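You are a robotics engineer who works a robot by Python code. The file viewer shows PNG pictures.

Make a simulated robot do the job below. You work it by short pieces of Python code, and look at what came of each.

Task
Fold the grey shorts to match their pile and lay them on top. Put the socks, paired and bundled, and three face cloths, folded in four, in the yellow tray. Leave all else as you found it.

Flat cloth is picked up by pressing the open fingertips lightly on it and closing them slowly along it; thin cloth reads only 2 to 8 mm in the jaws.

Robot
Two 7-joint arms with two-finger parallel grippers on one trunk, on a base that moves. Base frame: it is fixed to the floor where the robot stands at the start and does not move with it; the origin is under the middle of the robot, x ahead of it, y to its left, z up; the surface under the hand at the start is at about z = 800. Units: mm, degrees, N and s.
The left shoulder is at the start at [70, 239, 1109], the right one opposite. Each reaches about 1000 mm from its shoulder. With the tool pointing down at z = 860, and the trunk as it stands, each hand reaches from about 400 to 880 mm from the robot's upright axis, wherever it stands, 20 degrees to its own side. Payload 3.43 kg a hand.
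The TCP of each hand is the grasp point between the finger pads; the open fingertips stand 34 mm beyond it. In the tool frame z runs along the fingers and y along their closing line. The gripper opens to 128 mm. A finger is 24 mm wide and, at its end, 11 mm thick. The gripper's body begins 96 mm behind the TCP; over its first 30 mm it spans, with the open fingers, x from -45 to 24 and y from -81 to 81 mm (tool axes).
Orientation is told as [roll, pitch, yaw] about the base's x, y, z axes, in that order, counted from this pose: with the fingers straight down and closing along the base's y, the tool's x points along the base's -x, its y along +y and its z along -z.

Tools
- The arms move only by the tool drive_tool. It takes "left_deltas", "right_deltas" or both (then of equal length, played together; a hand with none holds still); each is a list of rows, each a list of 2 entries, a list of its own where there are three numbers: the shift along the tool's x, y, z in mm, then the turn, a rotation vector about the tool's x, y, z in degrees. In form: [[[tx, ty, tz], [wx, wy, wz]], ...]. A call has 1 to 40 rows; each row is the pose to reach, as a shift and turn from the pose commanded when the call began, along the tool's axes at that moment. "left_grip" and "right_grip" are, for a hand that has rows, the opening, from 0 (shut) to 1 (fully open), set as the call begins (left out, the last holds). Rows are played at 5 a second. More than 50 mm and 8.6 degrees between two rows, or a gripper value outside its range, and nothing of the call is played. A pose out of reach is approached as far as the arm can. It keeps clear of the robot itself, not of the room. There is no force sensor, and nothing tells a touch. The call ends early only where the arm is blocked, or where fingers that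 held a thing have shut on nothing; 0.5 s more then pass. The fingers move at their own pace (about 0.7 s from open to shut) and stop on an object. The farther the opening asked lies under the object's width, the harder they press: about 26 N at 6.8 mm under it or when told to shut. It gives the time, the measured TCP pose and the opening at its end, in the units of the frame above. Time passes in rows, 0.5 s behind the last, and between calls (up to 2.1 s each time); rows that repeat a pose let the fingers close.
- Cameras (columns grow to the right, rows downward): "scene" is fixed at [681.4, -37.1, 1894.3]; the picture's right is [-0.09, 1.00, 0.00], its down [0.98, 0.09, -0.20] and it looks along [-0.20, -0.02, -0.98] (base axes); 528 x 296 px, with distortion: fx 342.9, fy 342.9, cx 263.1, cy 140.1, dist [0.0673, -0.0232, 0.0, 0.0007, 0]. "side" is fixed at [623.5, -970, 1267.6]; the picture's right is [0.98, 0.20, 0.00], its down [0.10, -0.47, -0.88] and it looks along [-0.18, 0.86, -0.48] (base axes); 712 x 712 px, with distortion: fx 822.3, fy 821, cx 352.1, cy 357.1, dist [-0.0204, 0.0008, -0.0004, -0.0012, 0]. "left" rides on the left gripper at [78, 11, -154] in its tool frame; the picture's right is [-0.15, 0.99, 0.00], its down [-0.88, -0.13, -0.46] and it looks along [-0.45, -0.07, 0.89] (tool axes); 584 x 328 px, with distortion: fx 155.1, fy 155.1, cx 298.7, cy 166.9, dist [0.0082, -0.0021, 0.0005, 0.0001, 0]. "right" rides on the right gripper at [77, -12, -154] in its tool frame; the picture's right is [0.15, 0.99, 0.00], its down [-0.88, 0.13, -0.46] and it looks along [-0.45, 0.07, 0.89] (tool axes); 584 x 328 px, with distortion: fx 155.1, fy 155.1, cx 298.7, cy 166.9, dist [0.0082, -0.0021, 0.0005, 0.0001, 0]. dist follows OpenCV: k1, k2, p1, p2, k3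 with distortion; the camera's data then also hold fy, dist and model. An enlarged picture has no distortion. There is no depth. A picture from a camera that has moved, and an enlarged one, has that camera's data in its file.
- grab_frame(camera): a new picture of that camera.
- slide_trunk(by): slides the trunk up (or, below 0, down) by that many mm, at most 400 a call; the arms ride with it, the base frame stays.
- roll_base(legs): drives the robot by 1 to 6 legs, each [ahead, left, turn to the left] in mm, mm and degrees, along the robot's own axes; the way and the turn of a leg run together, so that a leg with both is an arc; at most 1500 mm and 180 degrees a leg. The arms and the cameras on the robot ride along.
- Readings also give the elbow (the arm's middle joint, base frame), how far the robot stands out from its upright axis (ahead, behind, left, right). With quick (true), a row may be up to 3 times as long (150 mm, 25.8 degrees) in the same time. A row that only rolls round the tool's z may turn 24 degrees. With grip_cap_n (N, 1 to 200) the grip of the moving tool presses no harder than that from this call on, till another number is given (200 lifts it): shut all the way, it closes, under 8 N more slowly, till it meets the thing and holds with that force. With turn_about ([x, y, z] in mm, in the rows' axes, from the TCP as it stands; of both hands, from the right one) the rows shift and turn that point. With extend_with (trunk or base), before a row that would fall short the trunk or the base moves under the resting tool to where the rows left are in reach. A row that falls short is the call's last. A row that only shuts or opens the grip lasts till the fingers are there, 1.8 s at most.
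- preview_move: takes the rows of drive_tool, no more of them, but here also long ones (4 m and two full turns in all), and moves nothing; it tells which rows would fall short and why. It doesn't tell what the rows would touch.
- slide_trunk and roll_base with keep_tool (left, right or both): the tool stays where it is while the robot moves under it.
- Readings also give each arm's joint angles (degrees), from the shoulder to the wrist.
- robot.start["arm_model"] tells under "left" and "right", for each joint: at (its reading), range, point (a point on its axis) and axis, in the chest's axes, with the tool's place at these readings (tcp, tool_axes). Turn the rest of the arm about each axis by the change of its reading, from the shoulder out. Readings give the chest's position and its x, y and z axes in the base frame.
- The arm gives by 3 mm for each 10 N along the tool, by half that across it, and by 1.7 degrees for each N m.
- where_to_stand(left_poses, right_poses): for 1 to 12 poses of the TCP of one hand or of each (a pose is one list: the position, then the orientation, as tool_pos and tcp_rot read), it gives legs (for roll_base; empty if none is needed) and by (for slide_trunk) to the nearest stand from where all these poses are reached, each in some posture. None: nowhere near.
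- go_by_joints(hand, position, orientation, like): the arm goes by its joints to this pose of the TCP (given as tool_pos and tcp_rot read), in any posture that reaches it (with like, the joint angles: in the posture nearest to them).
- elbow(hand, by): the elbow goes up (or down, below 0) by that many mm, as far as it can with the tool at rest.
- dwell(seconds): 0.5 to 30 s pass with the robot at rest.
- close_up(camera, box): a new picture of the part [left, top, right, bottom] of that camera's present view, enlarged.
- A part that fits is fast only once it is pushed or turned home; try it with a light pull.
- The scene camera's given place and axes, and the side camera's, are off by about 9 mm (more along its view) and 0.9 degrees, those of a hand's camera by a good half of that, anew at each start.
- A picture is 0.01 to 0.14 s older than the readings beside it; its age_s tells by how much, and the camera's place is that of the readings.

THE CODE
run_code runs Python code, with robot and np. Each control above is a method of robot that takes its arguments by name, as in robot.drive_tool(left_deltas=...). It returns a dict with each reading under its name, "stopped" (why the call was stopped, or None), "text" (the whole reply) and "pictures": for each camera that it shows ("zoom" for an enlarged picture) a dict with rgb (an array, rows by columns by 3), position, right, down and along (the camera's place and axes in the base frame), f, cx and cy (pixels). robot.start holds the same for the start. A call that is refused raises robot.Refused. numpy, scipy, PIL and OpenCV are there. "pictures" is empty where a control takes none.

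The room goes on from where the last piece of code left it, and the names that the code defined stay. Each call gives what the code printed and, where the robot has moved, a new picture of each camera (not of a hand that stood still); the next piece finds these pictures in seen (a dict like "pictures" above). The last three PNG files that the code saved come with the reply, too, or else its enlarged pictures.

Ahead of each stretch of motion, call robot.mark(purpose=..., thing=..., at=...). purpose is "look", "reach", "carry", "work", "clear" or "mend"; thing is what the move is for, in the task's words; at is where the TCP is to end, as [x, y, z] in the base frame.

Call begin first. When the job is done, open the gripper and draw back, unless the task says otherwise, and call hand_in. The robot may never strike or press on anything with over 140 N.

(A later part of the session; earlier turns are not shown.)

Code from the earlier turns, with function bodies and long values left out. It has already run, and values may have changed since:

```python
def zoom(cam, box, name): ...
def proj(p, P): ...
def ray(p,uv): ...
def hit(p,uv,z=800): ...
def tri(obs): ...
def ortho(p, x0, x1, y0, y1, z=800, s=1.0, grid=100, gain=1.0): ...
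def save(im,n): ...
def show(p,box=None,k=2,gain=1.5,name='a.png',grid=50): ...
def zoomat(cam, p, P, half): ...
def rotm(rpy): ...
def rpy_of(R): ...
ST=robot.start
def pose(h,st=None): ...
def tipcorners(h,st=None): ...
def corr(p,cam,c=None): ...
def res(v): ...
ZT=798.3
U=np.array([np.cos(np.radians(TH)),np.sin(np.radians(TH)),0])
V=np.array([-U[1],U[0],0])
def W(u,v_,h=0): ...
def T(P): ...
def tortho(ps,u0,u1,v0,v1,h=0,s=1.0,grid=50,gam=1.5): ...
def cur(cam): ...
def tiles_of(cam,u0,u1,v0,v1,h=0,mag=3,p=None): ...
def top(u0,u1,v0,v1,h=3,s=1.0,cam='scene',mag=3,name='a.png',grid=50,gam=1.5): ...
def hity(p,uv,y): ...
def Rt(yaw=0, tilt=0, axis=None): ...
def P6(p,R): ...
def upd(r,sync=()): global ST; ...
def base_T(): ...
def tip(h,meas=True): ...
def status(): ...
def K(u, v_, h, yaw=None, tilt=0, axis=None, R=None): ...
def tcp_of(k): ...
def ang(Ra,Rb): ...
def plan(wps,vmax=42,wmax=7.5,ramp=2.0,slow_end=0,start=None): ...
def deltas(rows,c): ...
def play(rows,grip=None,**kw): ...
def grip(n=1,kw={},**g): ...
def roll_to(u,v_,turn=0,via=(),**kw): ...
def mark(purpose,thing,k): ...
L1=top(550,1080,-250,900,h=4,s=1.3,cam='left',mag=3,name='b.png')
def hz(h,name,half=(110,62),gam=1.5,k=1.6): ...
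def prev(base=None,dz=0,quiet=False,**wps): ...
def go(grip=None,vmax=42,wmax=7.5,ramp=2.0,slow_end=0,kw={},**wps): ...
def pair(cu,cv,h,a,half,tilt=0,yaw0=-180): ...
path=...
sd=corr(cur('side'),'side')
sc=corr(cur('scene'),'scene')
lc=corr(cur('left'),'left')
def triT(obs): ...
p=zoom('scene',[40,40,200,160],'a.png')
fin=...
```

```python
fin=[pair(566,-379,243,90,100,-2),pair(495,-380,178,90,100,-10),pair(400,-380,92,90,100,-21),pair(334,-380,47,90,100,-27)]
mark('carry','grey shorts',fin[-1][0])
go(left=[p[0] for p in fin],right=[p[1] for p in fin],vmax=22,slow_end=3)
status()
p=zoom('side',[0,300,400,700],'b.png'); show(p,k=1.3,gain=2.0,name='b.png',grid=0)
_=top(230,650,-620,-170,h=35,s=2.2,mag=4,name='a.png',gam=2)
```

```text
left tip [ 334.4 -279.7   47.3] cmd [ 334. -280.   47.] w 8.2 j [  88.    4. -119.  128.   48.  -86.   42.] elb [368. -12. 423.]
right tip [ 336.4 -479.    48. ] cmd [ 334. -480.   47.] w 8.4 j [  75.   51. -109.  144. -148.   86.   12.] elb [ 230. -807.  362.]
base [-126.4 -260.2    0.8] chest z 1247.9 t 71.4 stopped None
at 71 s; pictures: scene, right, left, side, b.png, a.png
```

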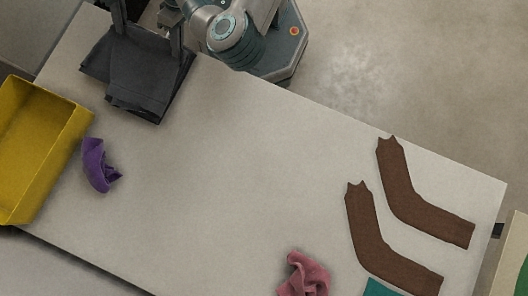

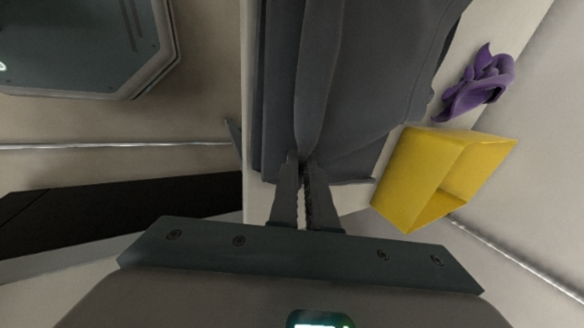

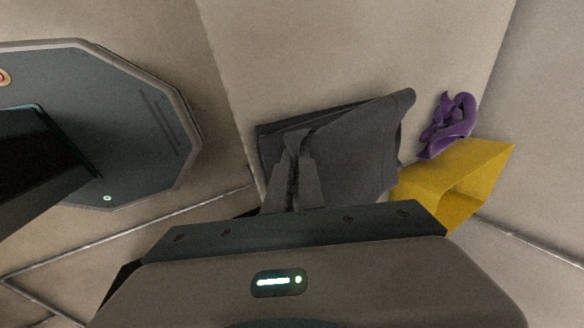

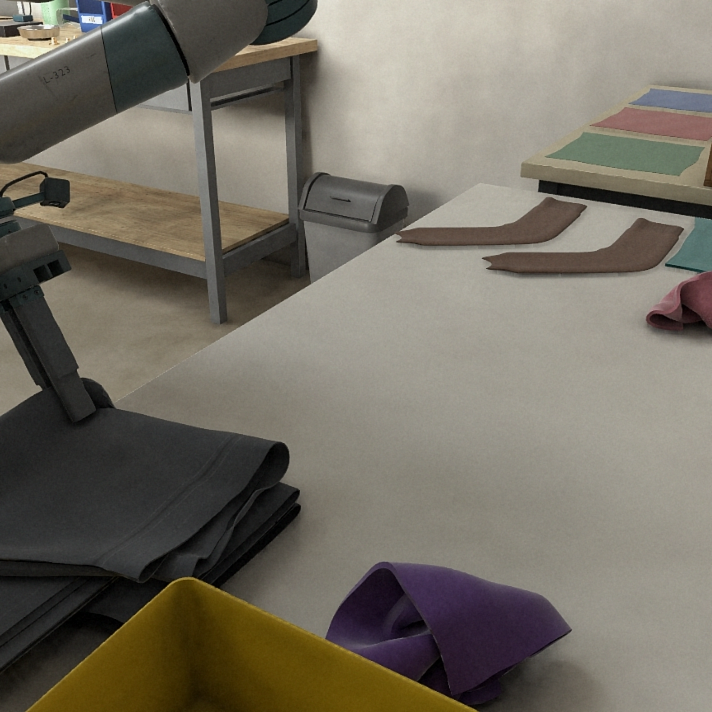

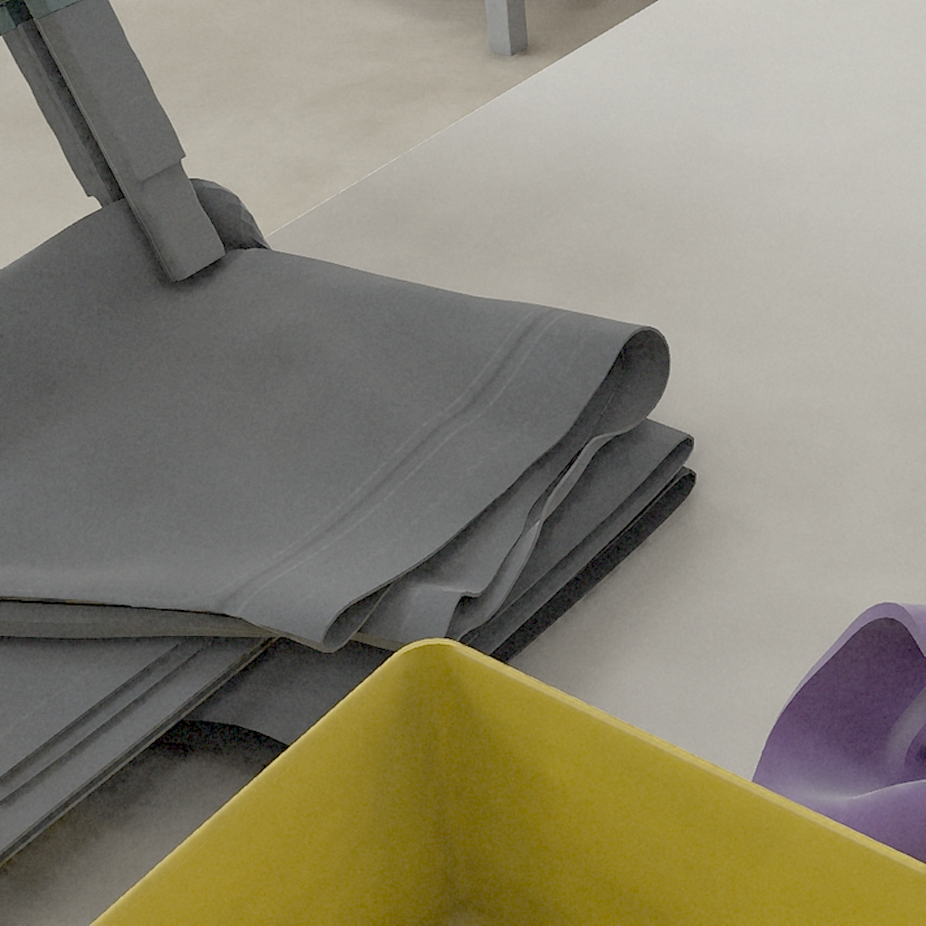

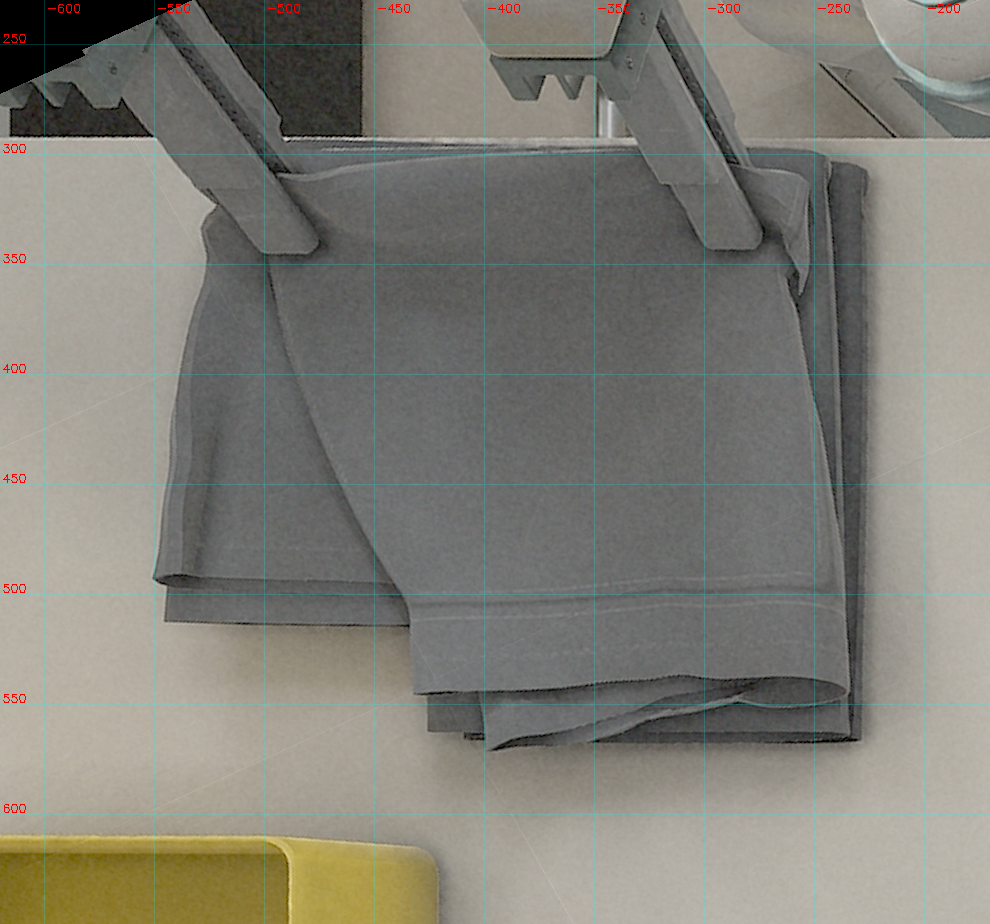

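```python
fin=[pair(330,-380,52,90,100,-24),pair(312,-380,66,90,100,-13),pair(312,-380,100,90,100,-2),pair(350,-370,160,90,110,0)]
mark('clear','grey shorts',fin[-1][0])
go(left=[p[0] for p in fin],right=[p[1] for p in fin],grip={'left':36,'right':36},vmax=22,ramp=4)
status()
p=zoom('side',[0,300,400,700],'b.png'); show(p,k=1.3,gain=2.0,name='b.png',grid=0)
_=top(230,650,-620,-170,h=40,s=2.2,mag=4,name='a.png',gam=2)
_=top(250,760,330,850,h=4,s=1.8,mag=4,name='c.png',gam=1.6)
```

```text
left tip [ 349.5 -258.7  159.7] cmd [ 350. -260.  160.] w 36.3 j [  98.   16. -103.  115.   92.  -77.    8.] elb [357.  72. 507.]
right tip [ 349.5 -478.3  160.3] cmd [ 350. -480.  160.] w 36.4 j [ 94.  50. -99. 129. -92.  84. -11.] elb [ 250. -800.  470.]
base [-126.4 -260.2    0.8] chest z 1251.1 t 74.8 stopped None
at 75 s; pictures: scene, right, left, side, b.png, a.png, c.png
```

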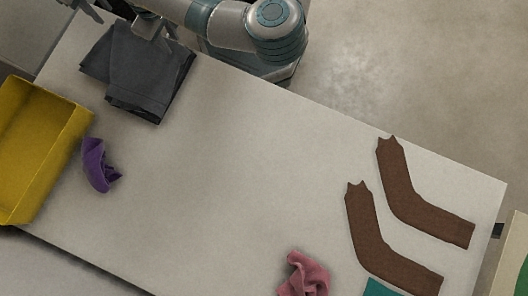

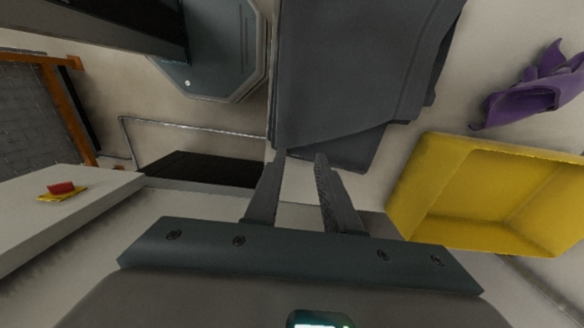

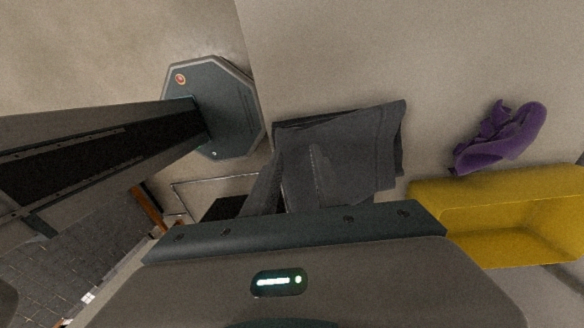

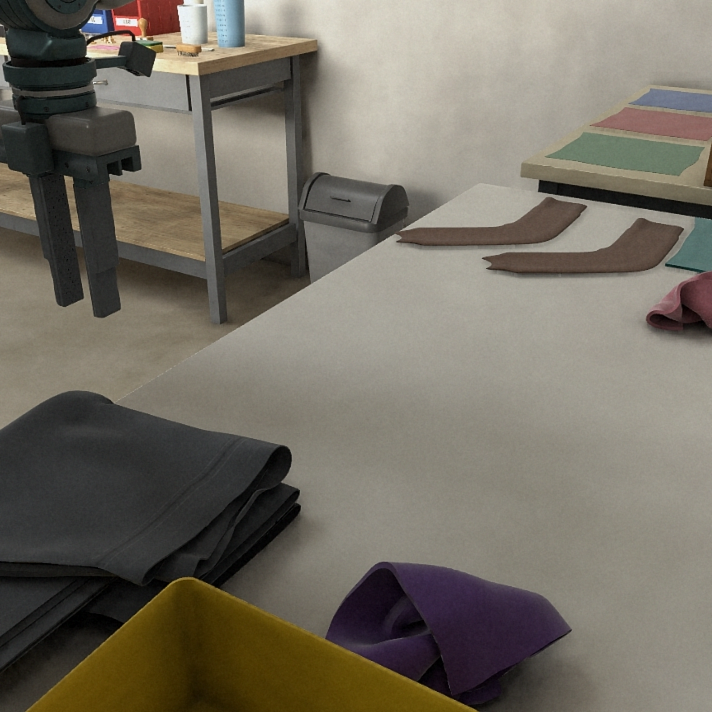

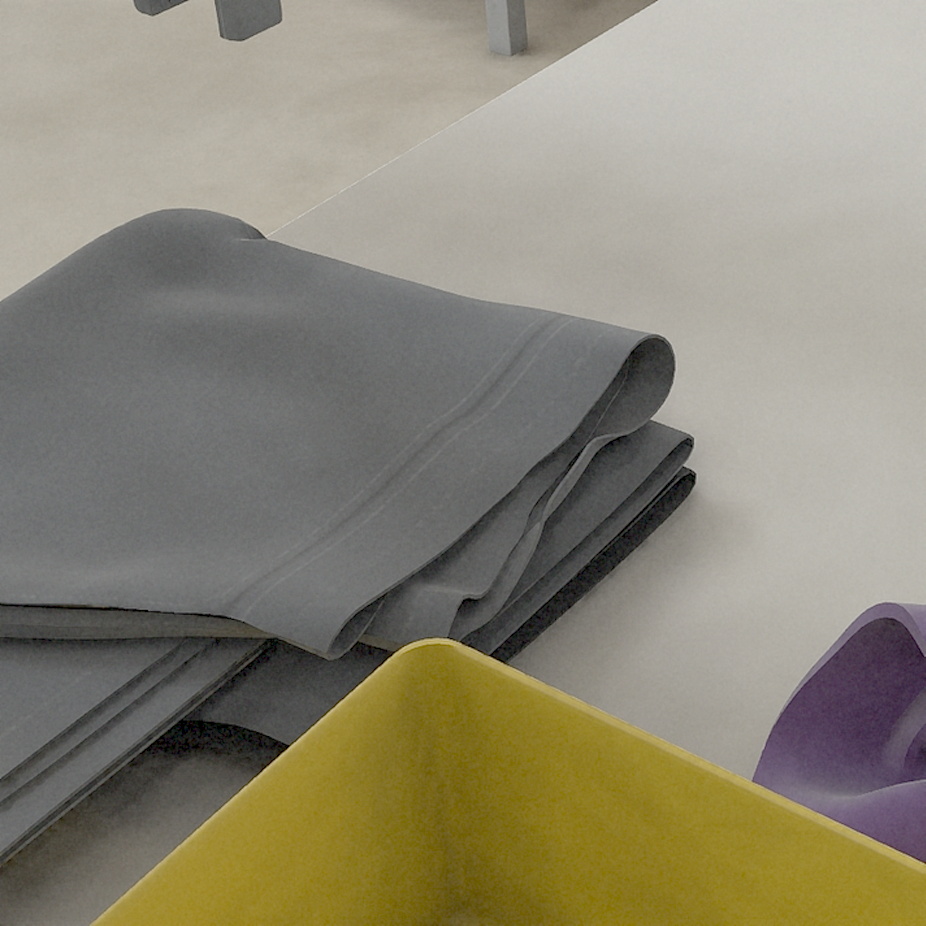

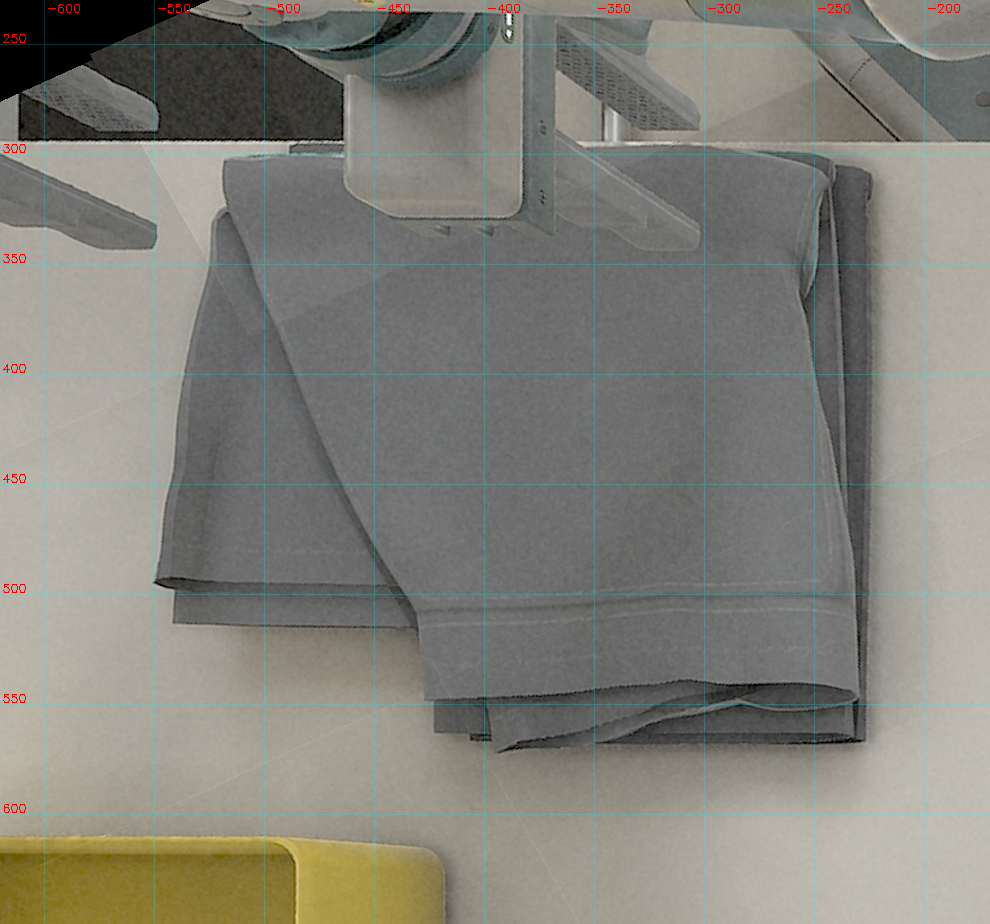

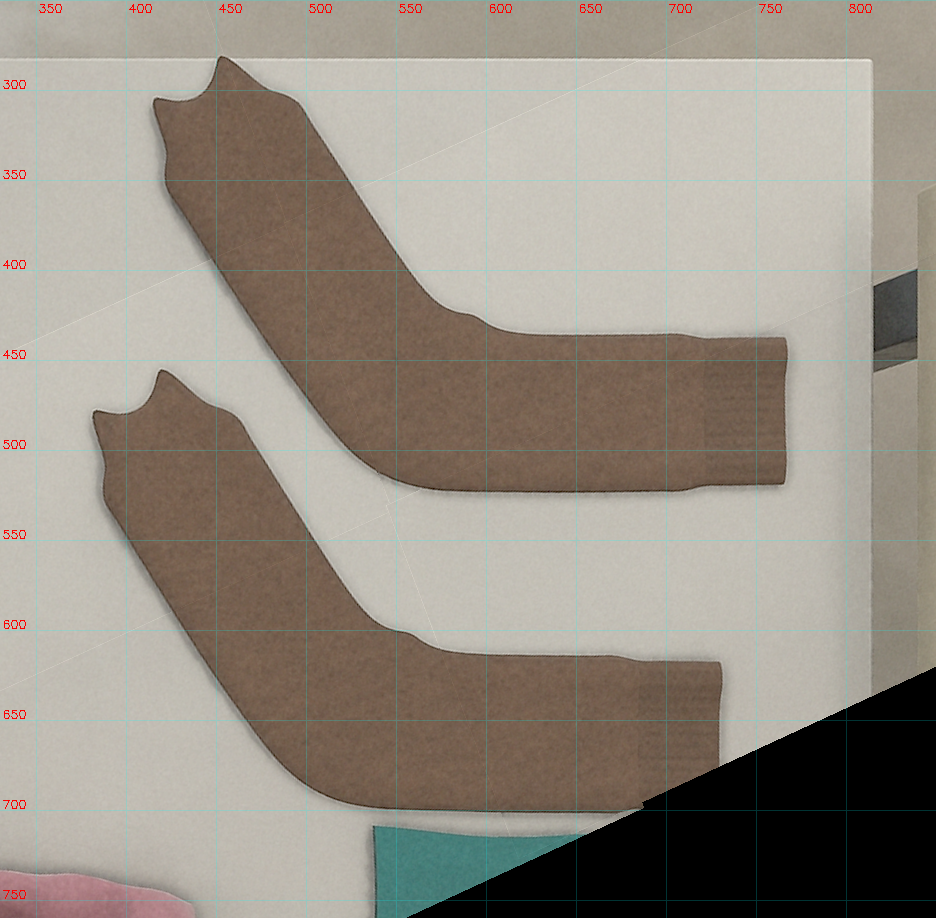

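```python
kl=K(479,678,2.5,-90); kr=K(364,481,2.5,-145.7)
prev(base=(-70,380,0),left=[kl,K(657,643,60,-90)],right=[kr,K(541,446,60,-145.7)])
mark('reach','near sock',kl)
roll_to(-70,380,0)
go(left=[K(479,678,50,-90),kl],right=[K(364,481,50,-145.7),kr],grip={'left':48,'right':48},slow_end=4)
status()
save(np.vstack([hz('left',None,(80,45)),hz('right',None,(80,45))]),'a.png')
```

```text
every row is in reach
left tip [479.4 680.4   4.1] cmd [479.  678.    2.5] w 48.3 j [  87.   49. -114.  108.   79.  -66.  -28.] elb [305. 933. 422.]
right tip [363.6 483.5   4.2] cmd [364.  481.    2.5] w 48.4 j [  77.    3. -104.  106. -107.   80.   71.] elb [417. 157. 346.]
base [-7.350e+01  3.943e+02 -2.000e-01] chest z 1251.1 t 81.9 stopped None
at 82 s; pictures: scene, right, left, side, a.png
```

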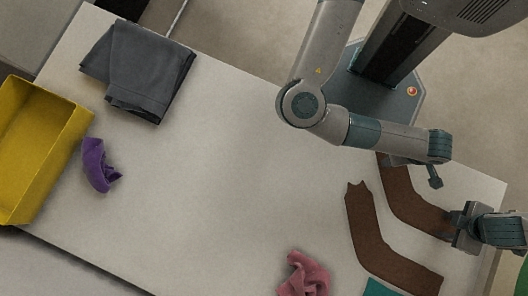

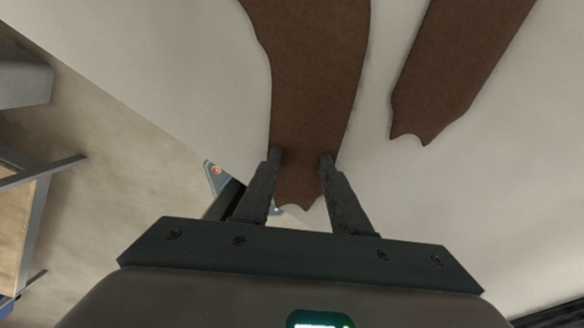

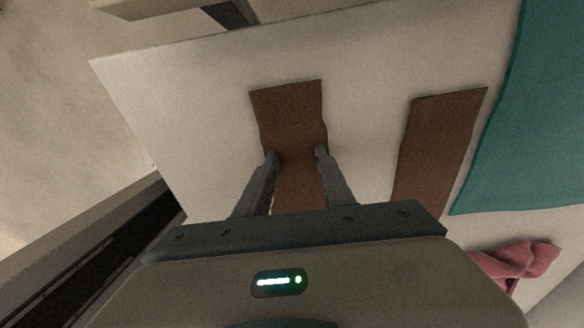

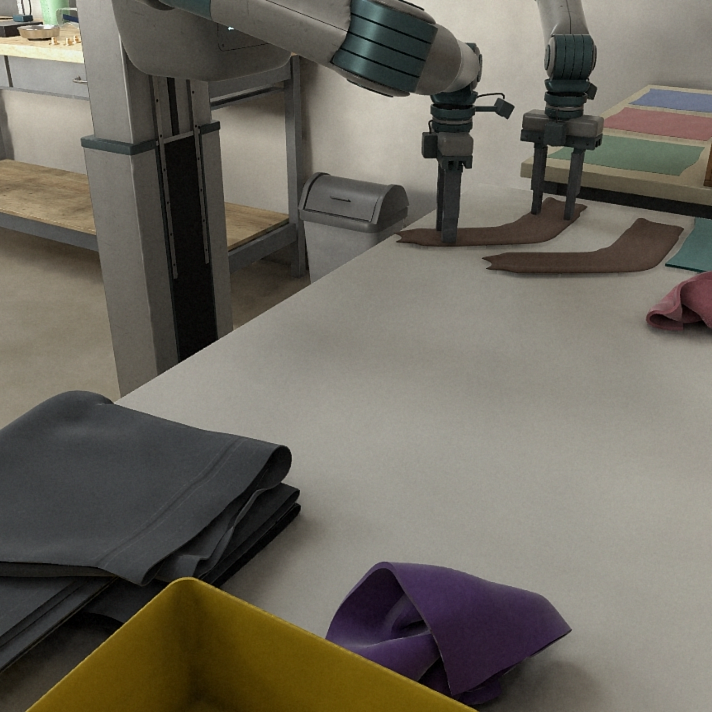

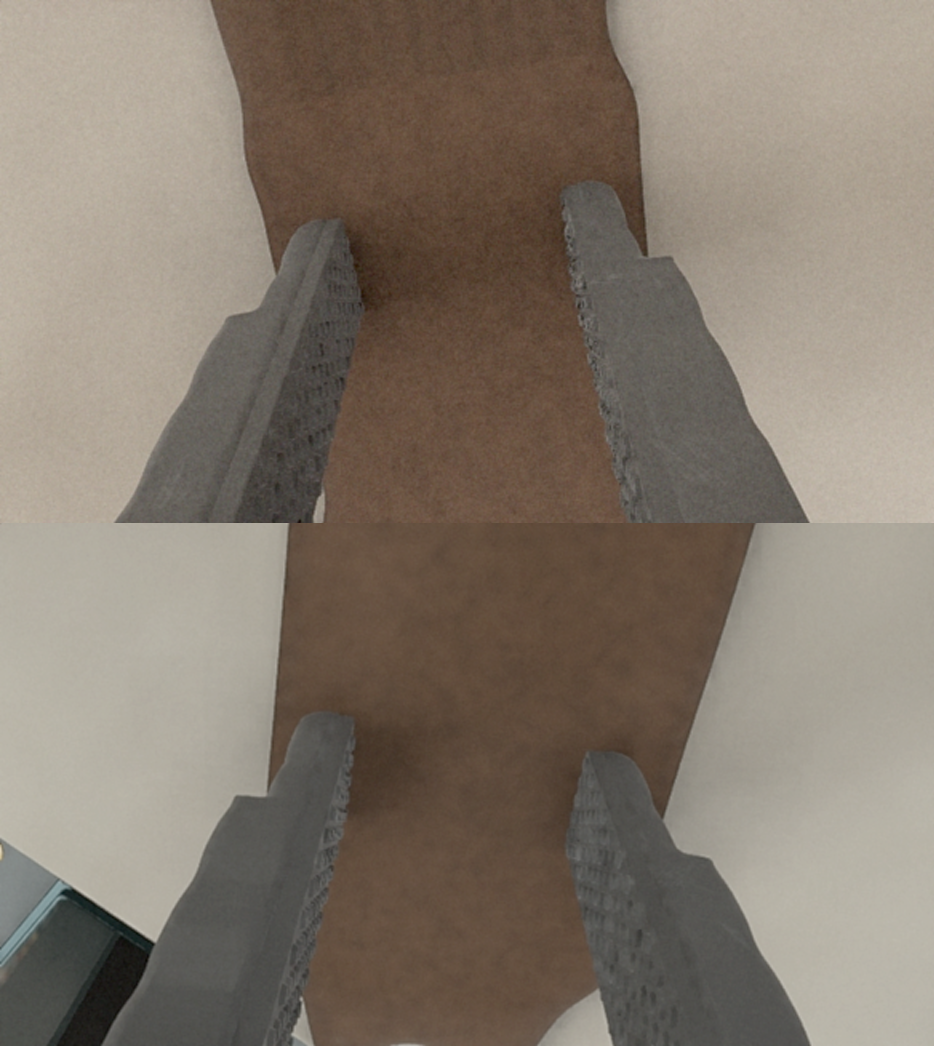

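```python
mark('work','near sock, pinch',kl)
play({'left':[tcp_of(K(479,678,1.8,-90))]*6,'right':[tcp_of(K(364,481,1.8,-145.7))]*6},{'left':0,'right':0},grip_cap_n=20)
status()
if min(ST['left_gripper_width'],ST['right_gripper_width'])>2:
    mark('carry','near sock onto the other',K(657,643,12,-90))
    go(left=[K(495,675,55,-90),K(600,655,85,-90),K(657,643,70,-90)],right=[K(380,478,55,-145.7),K(485,458,85,-145.7),K(541,446,70,-145.7)],vmax=28)
    status()
p=zoom('side',[430,130,712,330],'b.png'); show(p,k=1.3,gain=1.5,name='b.png',grid=0)
save(np.vstack([hz('left',None,(160,90)),hz('right',None,(160,90))]),'a.png')
```

```text
left tip [479.6 679.9   4. ] cmd [479.  678.    1.8] w 6.0 j [  86.   49. -114.  108.   79.  -65.  -28.] elb [304. 933. 421.]
right tip [363.9 483.5   4. ] cmd [364.  481.    1.8] w 3.9 j [  77.    4. -104.  106. -108.   80.   71.] elb [417. 157. 346.]
base [-7.350e+01  3.943e+02 -2.000e-01] chest z 1250.9 t 85.0 stopped None
left tip [657.5 643.2  69.5] cmd [657. 643.  70.] w 6.0 j [  89.   31. -107.   72.   95.  -73.  -50.] elb [384. 827. 438.]
right tip [541.7 446.8  69.9] cmd [541. 446.  70.] w 3.9 j [ 84.   7. -98.  83. -96.  81.  42.] elb [426. 132. 399.]
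base [-7.350e+01  3.943e+02 -2.000e-01] chest z 1249.9 t 88.5 stopped None
at 89 s; pictures: scene, right, left, side, b.png, a.png
```

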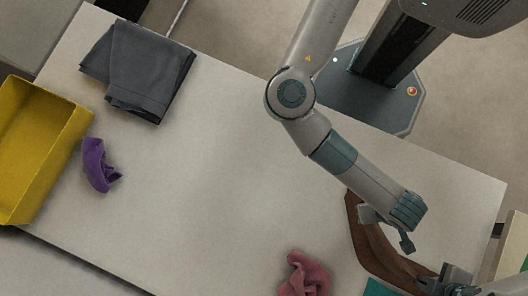

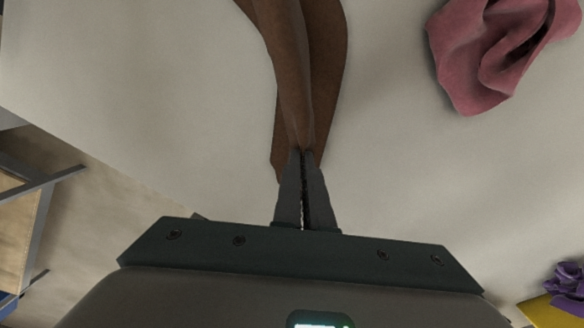

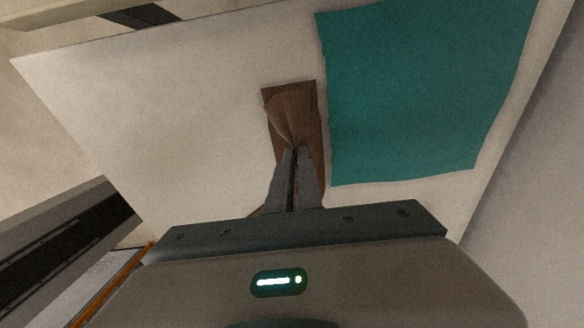

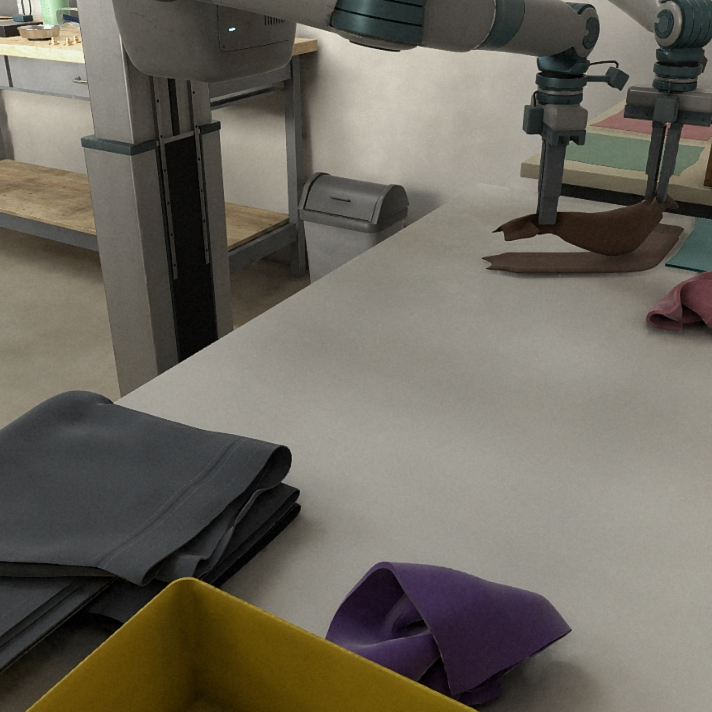

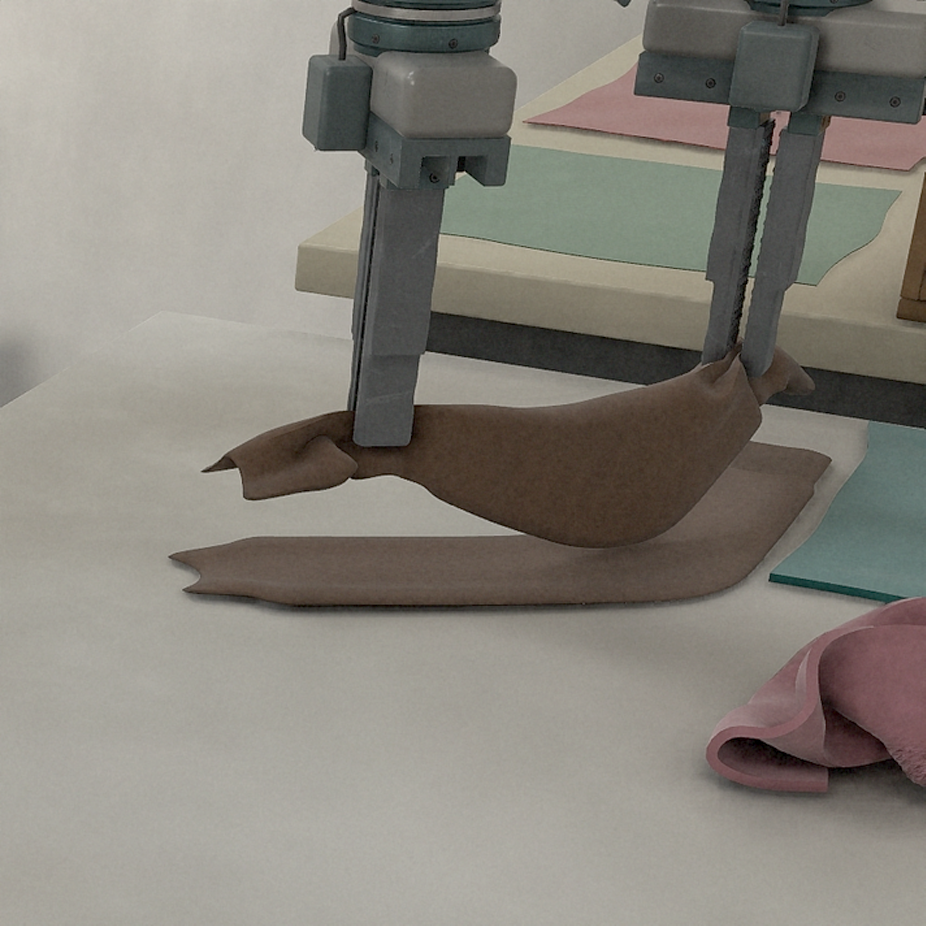

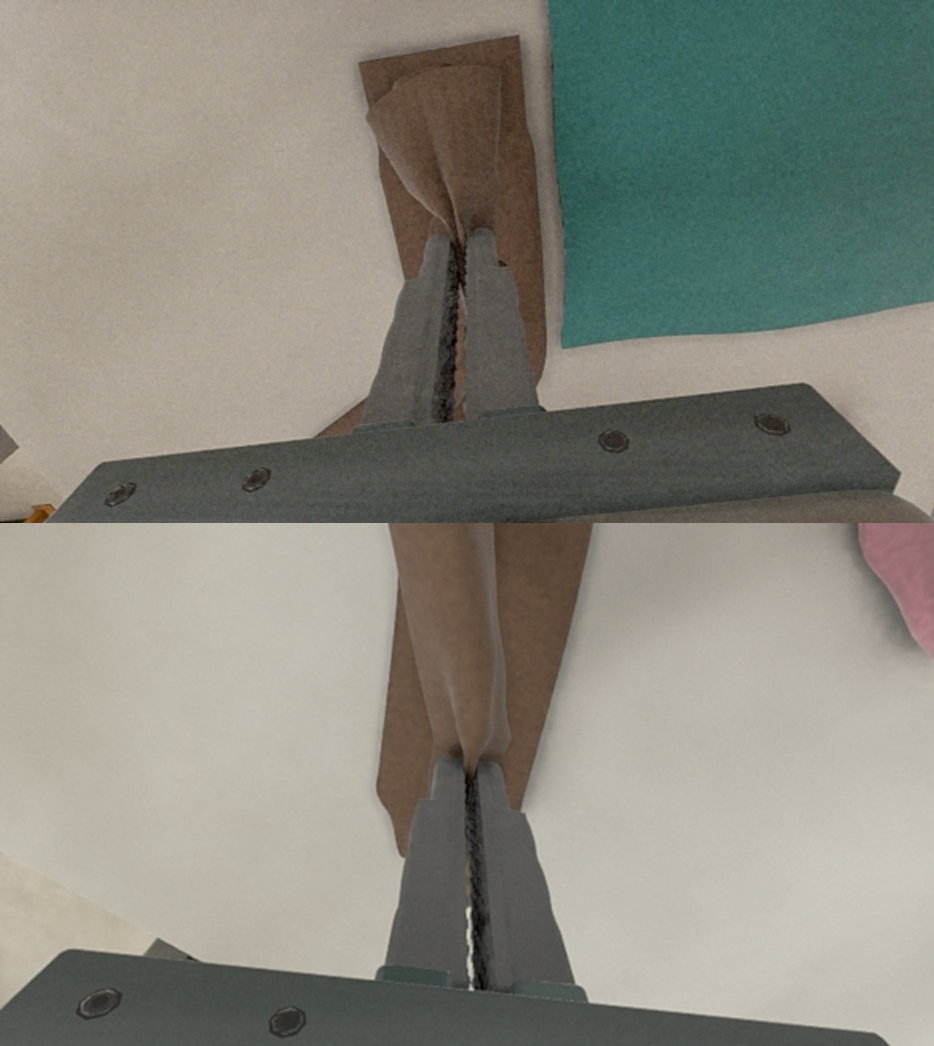

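```python
kl=K(657,643,8,-90); kr=K(541,446,8,-145.7)
go(left=[K(672,635,52,-90),kl],right=[K(556,438,52,-145.7),kr],vmax=16,slow_end=3)
mark('clear','socks',K(657,680,60,-90))
grip(3,left=48,right=48)
status()
go(left=[K(657,650,45,-90),K(657,690,75,-120)],right=[K(541,446,45,-145.7),K(520,380,110,-145.7)],vmax=35)
status()
p=zoom('side',[430,130,712,330],'b.png'); show(p,k=1.3,gain=1.5,name='b.png',grid=0)
_=top(400,760,330,850,h=10,s=2,mag=4,name='a.png',gam=1.6)
_=top(550,760,560,850,h=10,s=3,mag=3,cam='left',name='c.png',gam=1.6)
```

```text
left tip [657.3 643.3   7.9] cmd [657. 643.   8.] w 48.3 j [  84.   30. -108.   68.   93.  -68.  -52.] elb [387. 814. 403.]
right tip [541.5 446.4   8.1] cmd [541. 446.   8.] w 47.5 j [  79.    6. -100.   79. -100.   77.   41.] elb [421. 139. 362.]
base [-7.350e+01  3.943e+02 -2.000e-01] chest z 1250.0 t 91.5 stopped None
left tip [657.8 690.5  75.1] cmd [657. 690.  75.] w 48.4 j [  89.   35. -106.   71.   94.  -74.  -84.] elb [368. 853. 439.]
right tip [520.2 380.8 109.9] cmd [520. 380. 110.] w 47.5 j [ 87.  17. -97.  96. -94.  83.  45.] elb [419.  60. 429.]
base [-7.350e+01  3.943e+02 -2.000e-01] chest z 1253.5 t 93.7 stopped None
at 94 s; pictures: scene, right, left, side, b.png, a.png, c.png
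```

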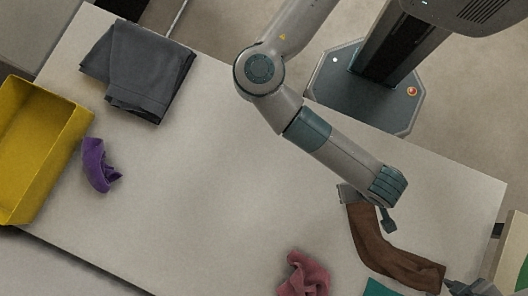

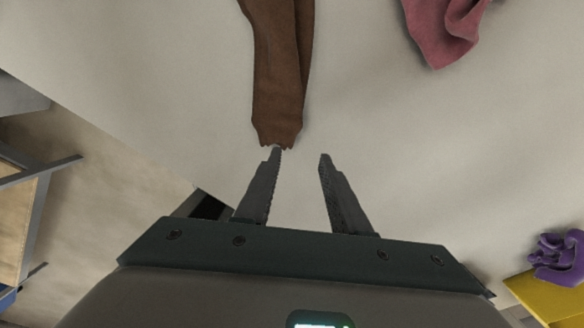

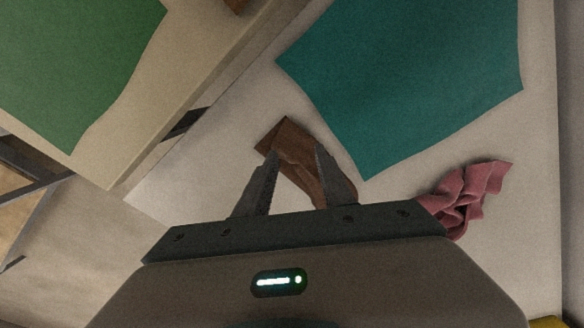

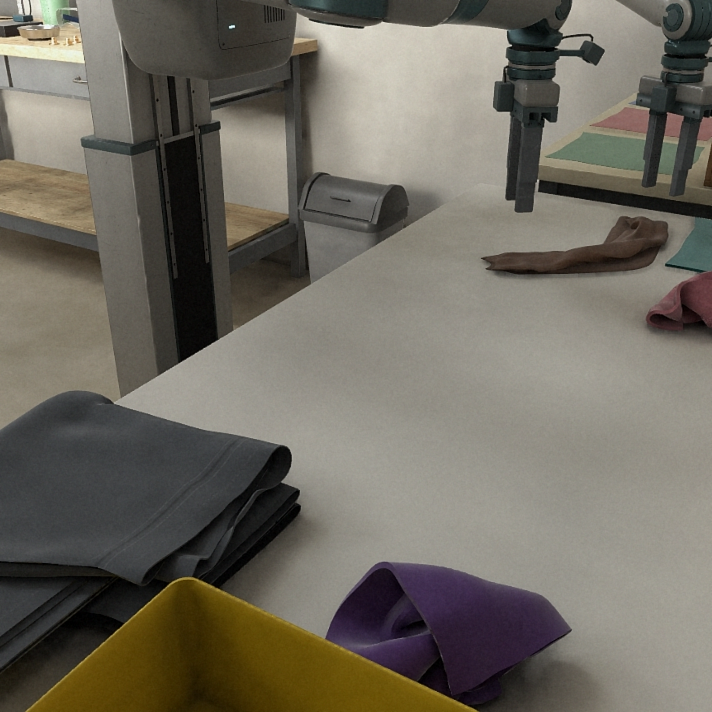

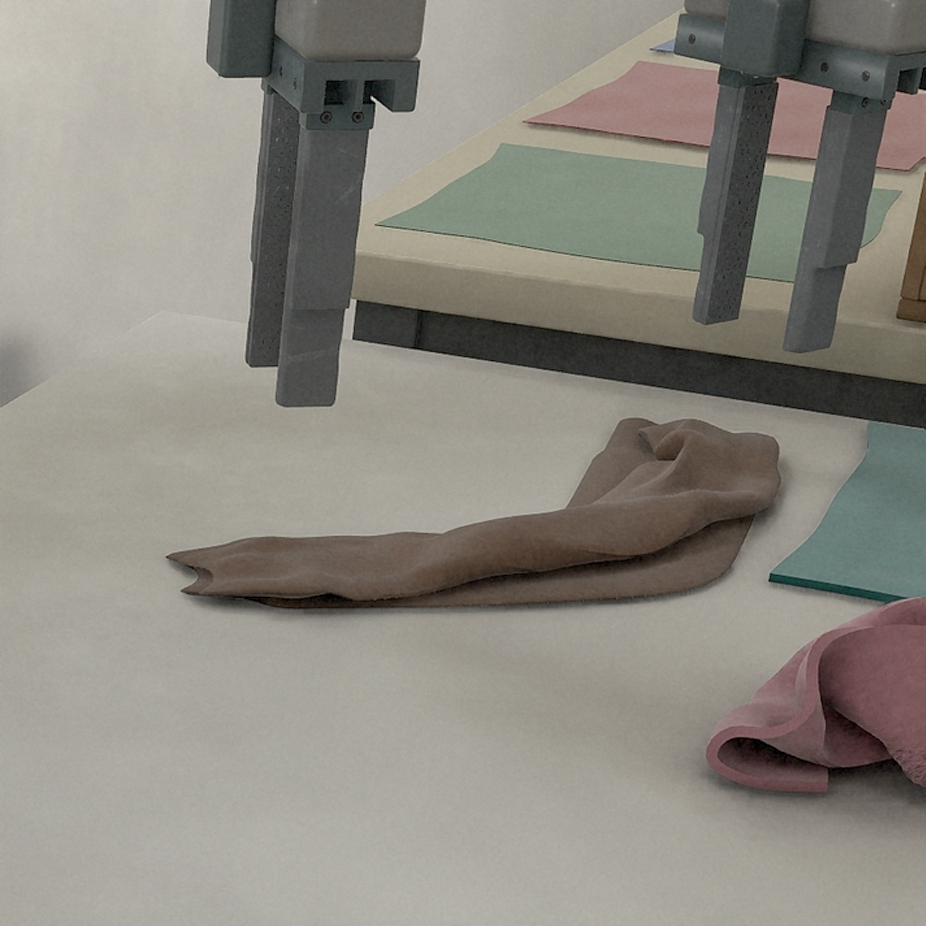

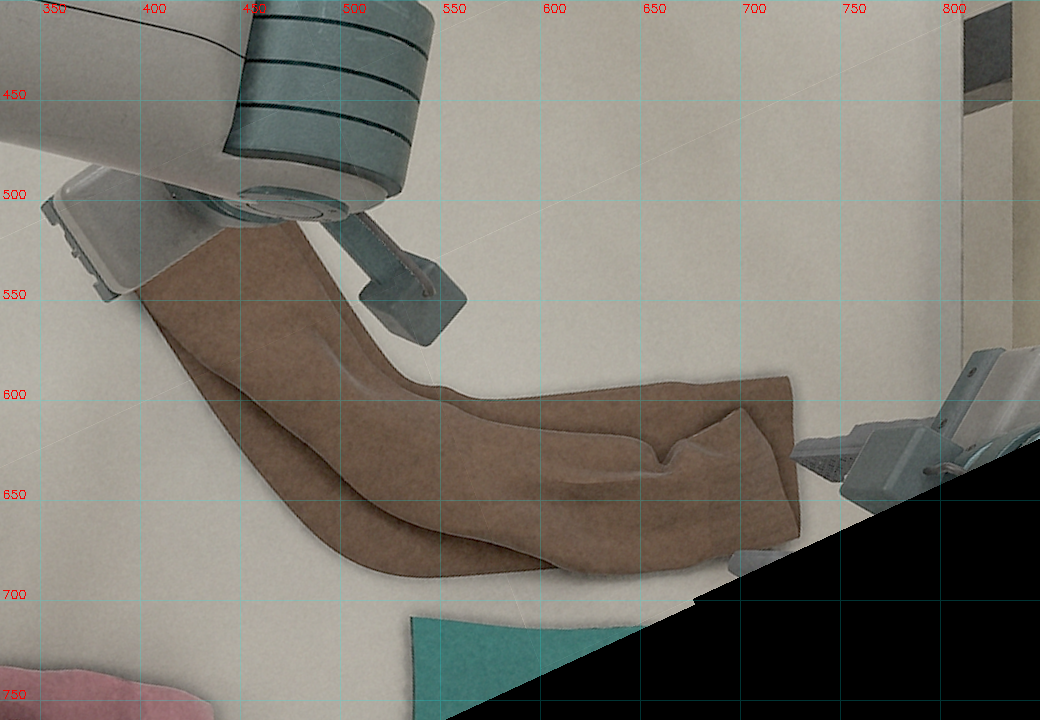

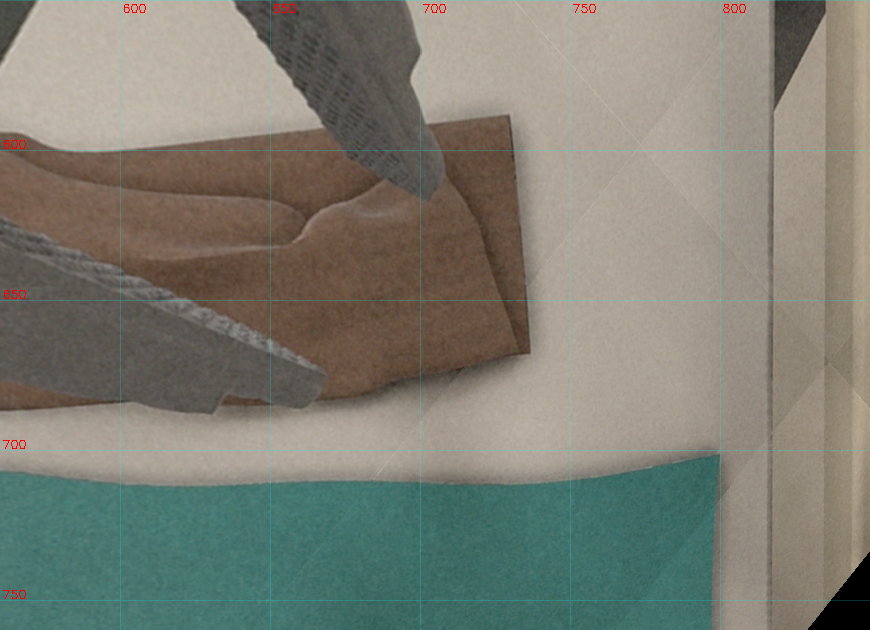

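```python
sd=corr(cur('side'),'side'); sc=corr(cur('scene'),'scene')
X,e=triT([(sd,(521.5,163.5)),(sc,(514.5,210.5))]); print('2nd table corner',X,e)
print('box foot',np.round(T(hit(sd,(704,186),ZT+X[2]))))
_=top(400,620,330,560,h=8,s=4,mag=4,cam='right',name='a.png',gam=1.6)
save(tortho(L1,500,1100,700,1300,h=X[2],s=1.4),'b.png')
```

```text
2nd table corner [362.8 827.9  46.8] [0.8 0.8]
box foot [700. 855.  47.]
at 94 s; pictures: a.png, b.png
```

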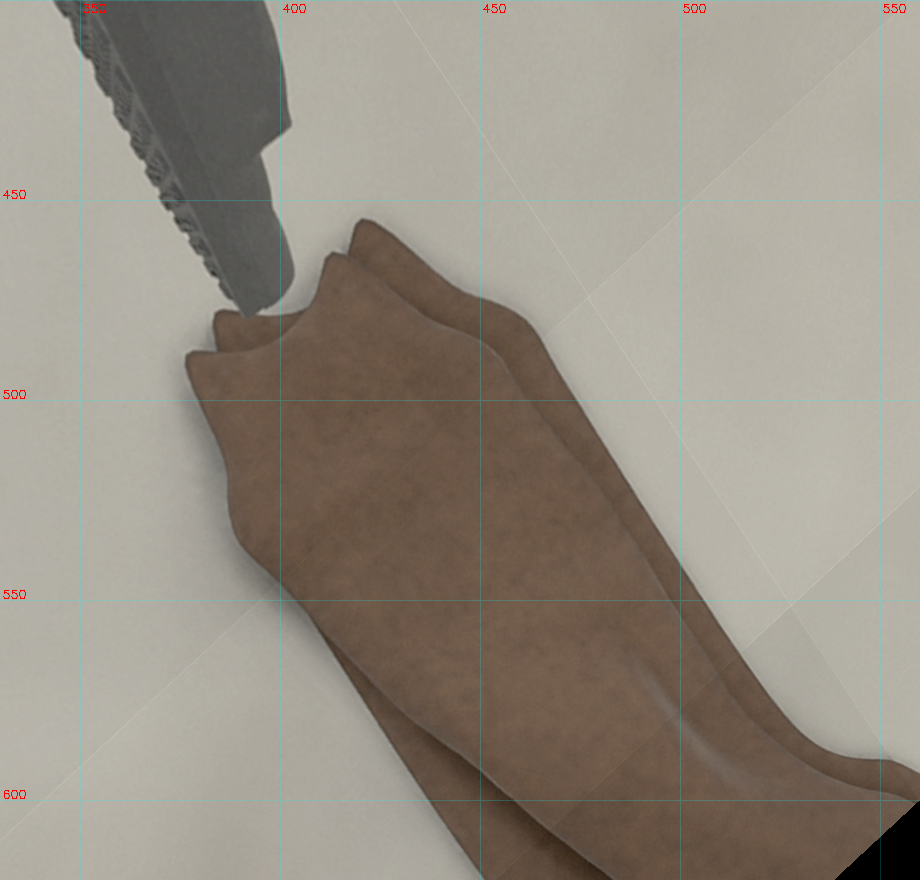

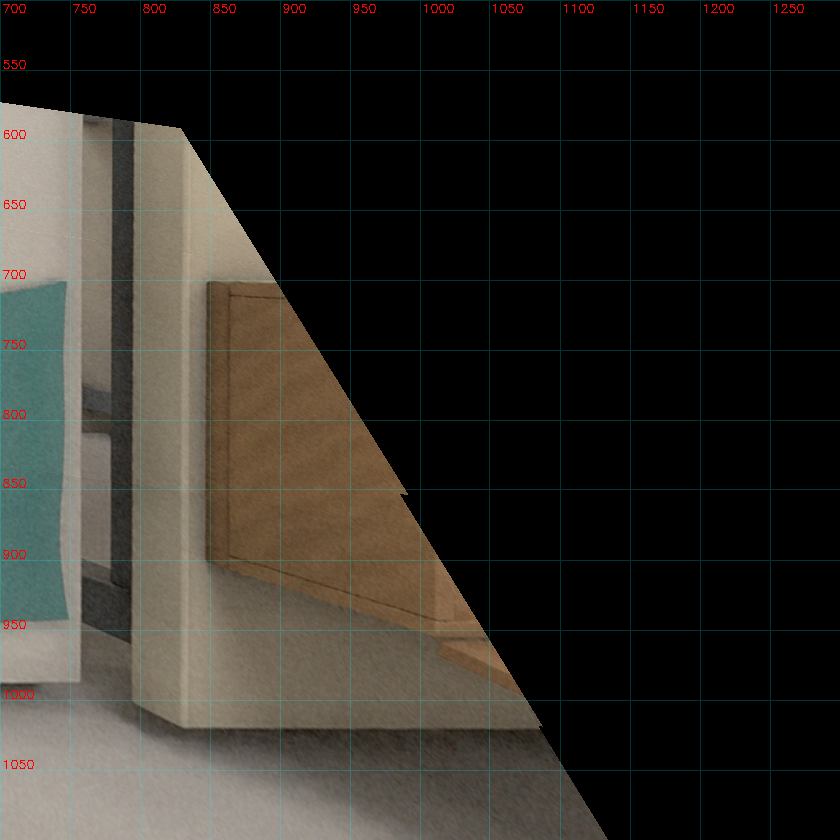

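```python
def Kd(u,v_,h,psi,tilt=0):
    a=np.radians(psi); return K(u,v_,h,psi,tilt,U*np.cos(a)+V*np.sin(a))
k=Kd(495,417,2.5,-55.7,5)
mark('reach','socks, toes',k)
go(left=[Kd(580,560,85,-90),Kd(495,417,45,-55.7,5),k],right=[Kd(490,230,130,-130),Kd(470,130,130,-120),Kd(470,125,130,-120)],grip={'left':60},slow_end=4)
status()
mark('work','socks, pinch toes',k)
grip(6,left=0,kw={'grip_cap_n':25})
status()
save(hz('left',None,(80,45)),'a.png')
p=zoom('side',[430,130,712,330],'b.png'); show(p,k=1.3,gain=1.5,name='b.png',grid=0)
_=top(400,760,330,850,h=10,s=2,mag=4,name='c.png',gam=1.6)
```

```text
left tip [495.3 415.4   5.5] cmd [495.  417.    2.5] w 60.3 j [  85.   15. -112.   99.   77.  -71.   32.] elb [420. 713. 406.]
right tip [470.5 125.7 129.9] cmd [470. 125. 130.] w 47.5 j [ 90.  51. -99. 116. -94.  82.   5.] elb [ 295. -160.  452.]
base [-7.350e+01  3.943e+02 -2.000e-01] chest z 1252.5 t 97.5 stopped None
left tip [496.1 416.    5.3] cmd [495.  417.    2.5] w 6.1 j [  85.   15. -112.   99.   76.  -71.   32.] elb [420. 713. 406.]
right tip [470.6 125.8 129.9] cmd [470. 125. 130.] w 47.5 j [ 90.  51. -99. 116. -94.  82.   5.] elb [ 295. -160.  452.]
base [-7.350e+01  3.943e+02 -2.000e-01] chest z 1252.5 t 99.9 stopped None
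at 100 s; pictures: scene, right, left, side, a.png, b.png, c.png
```

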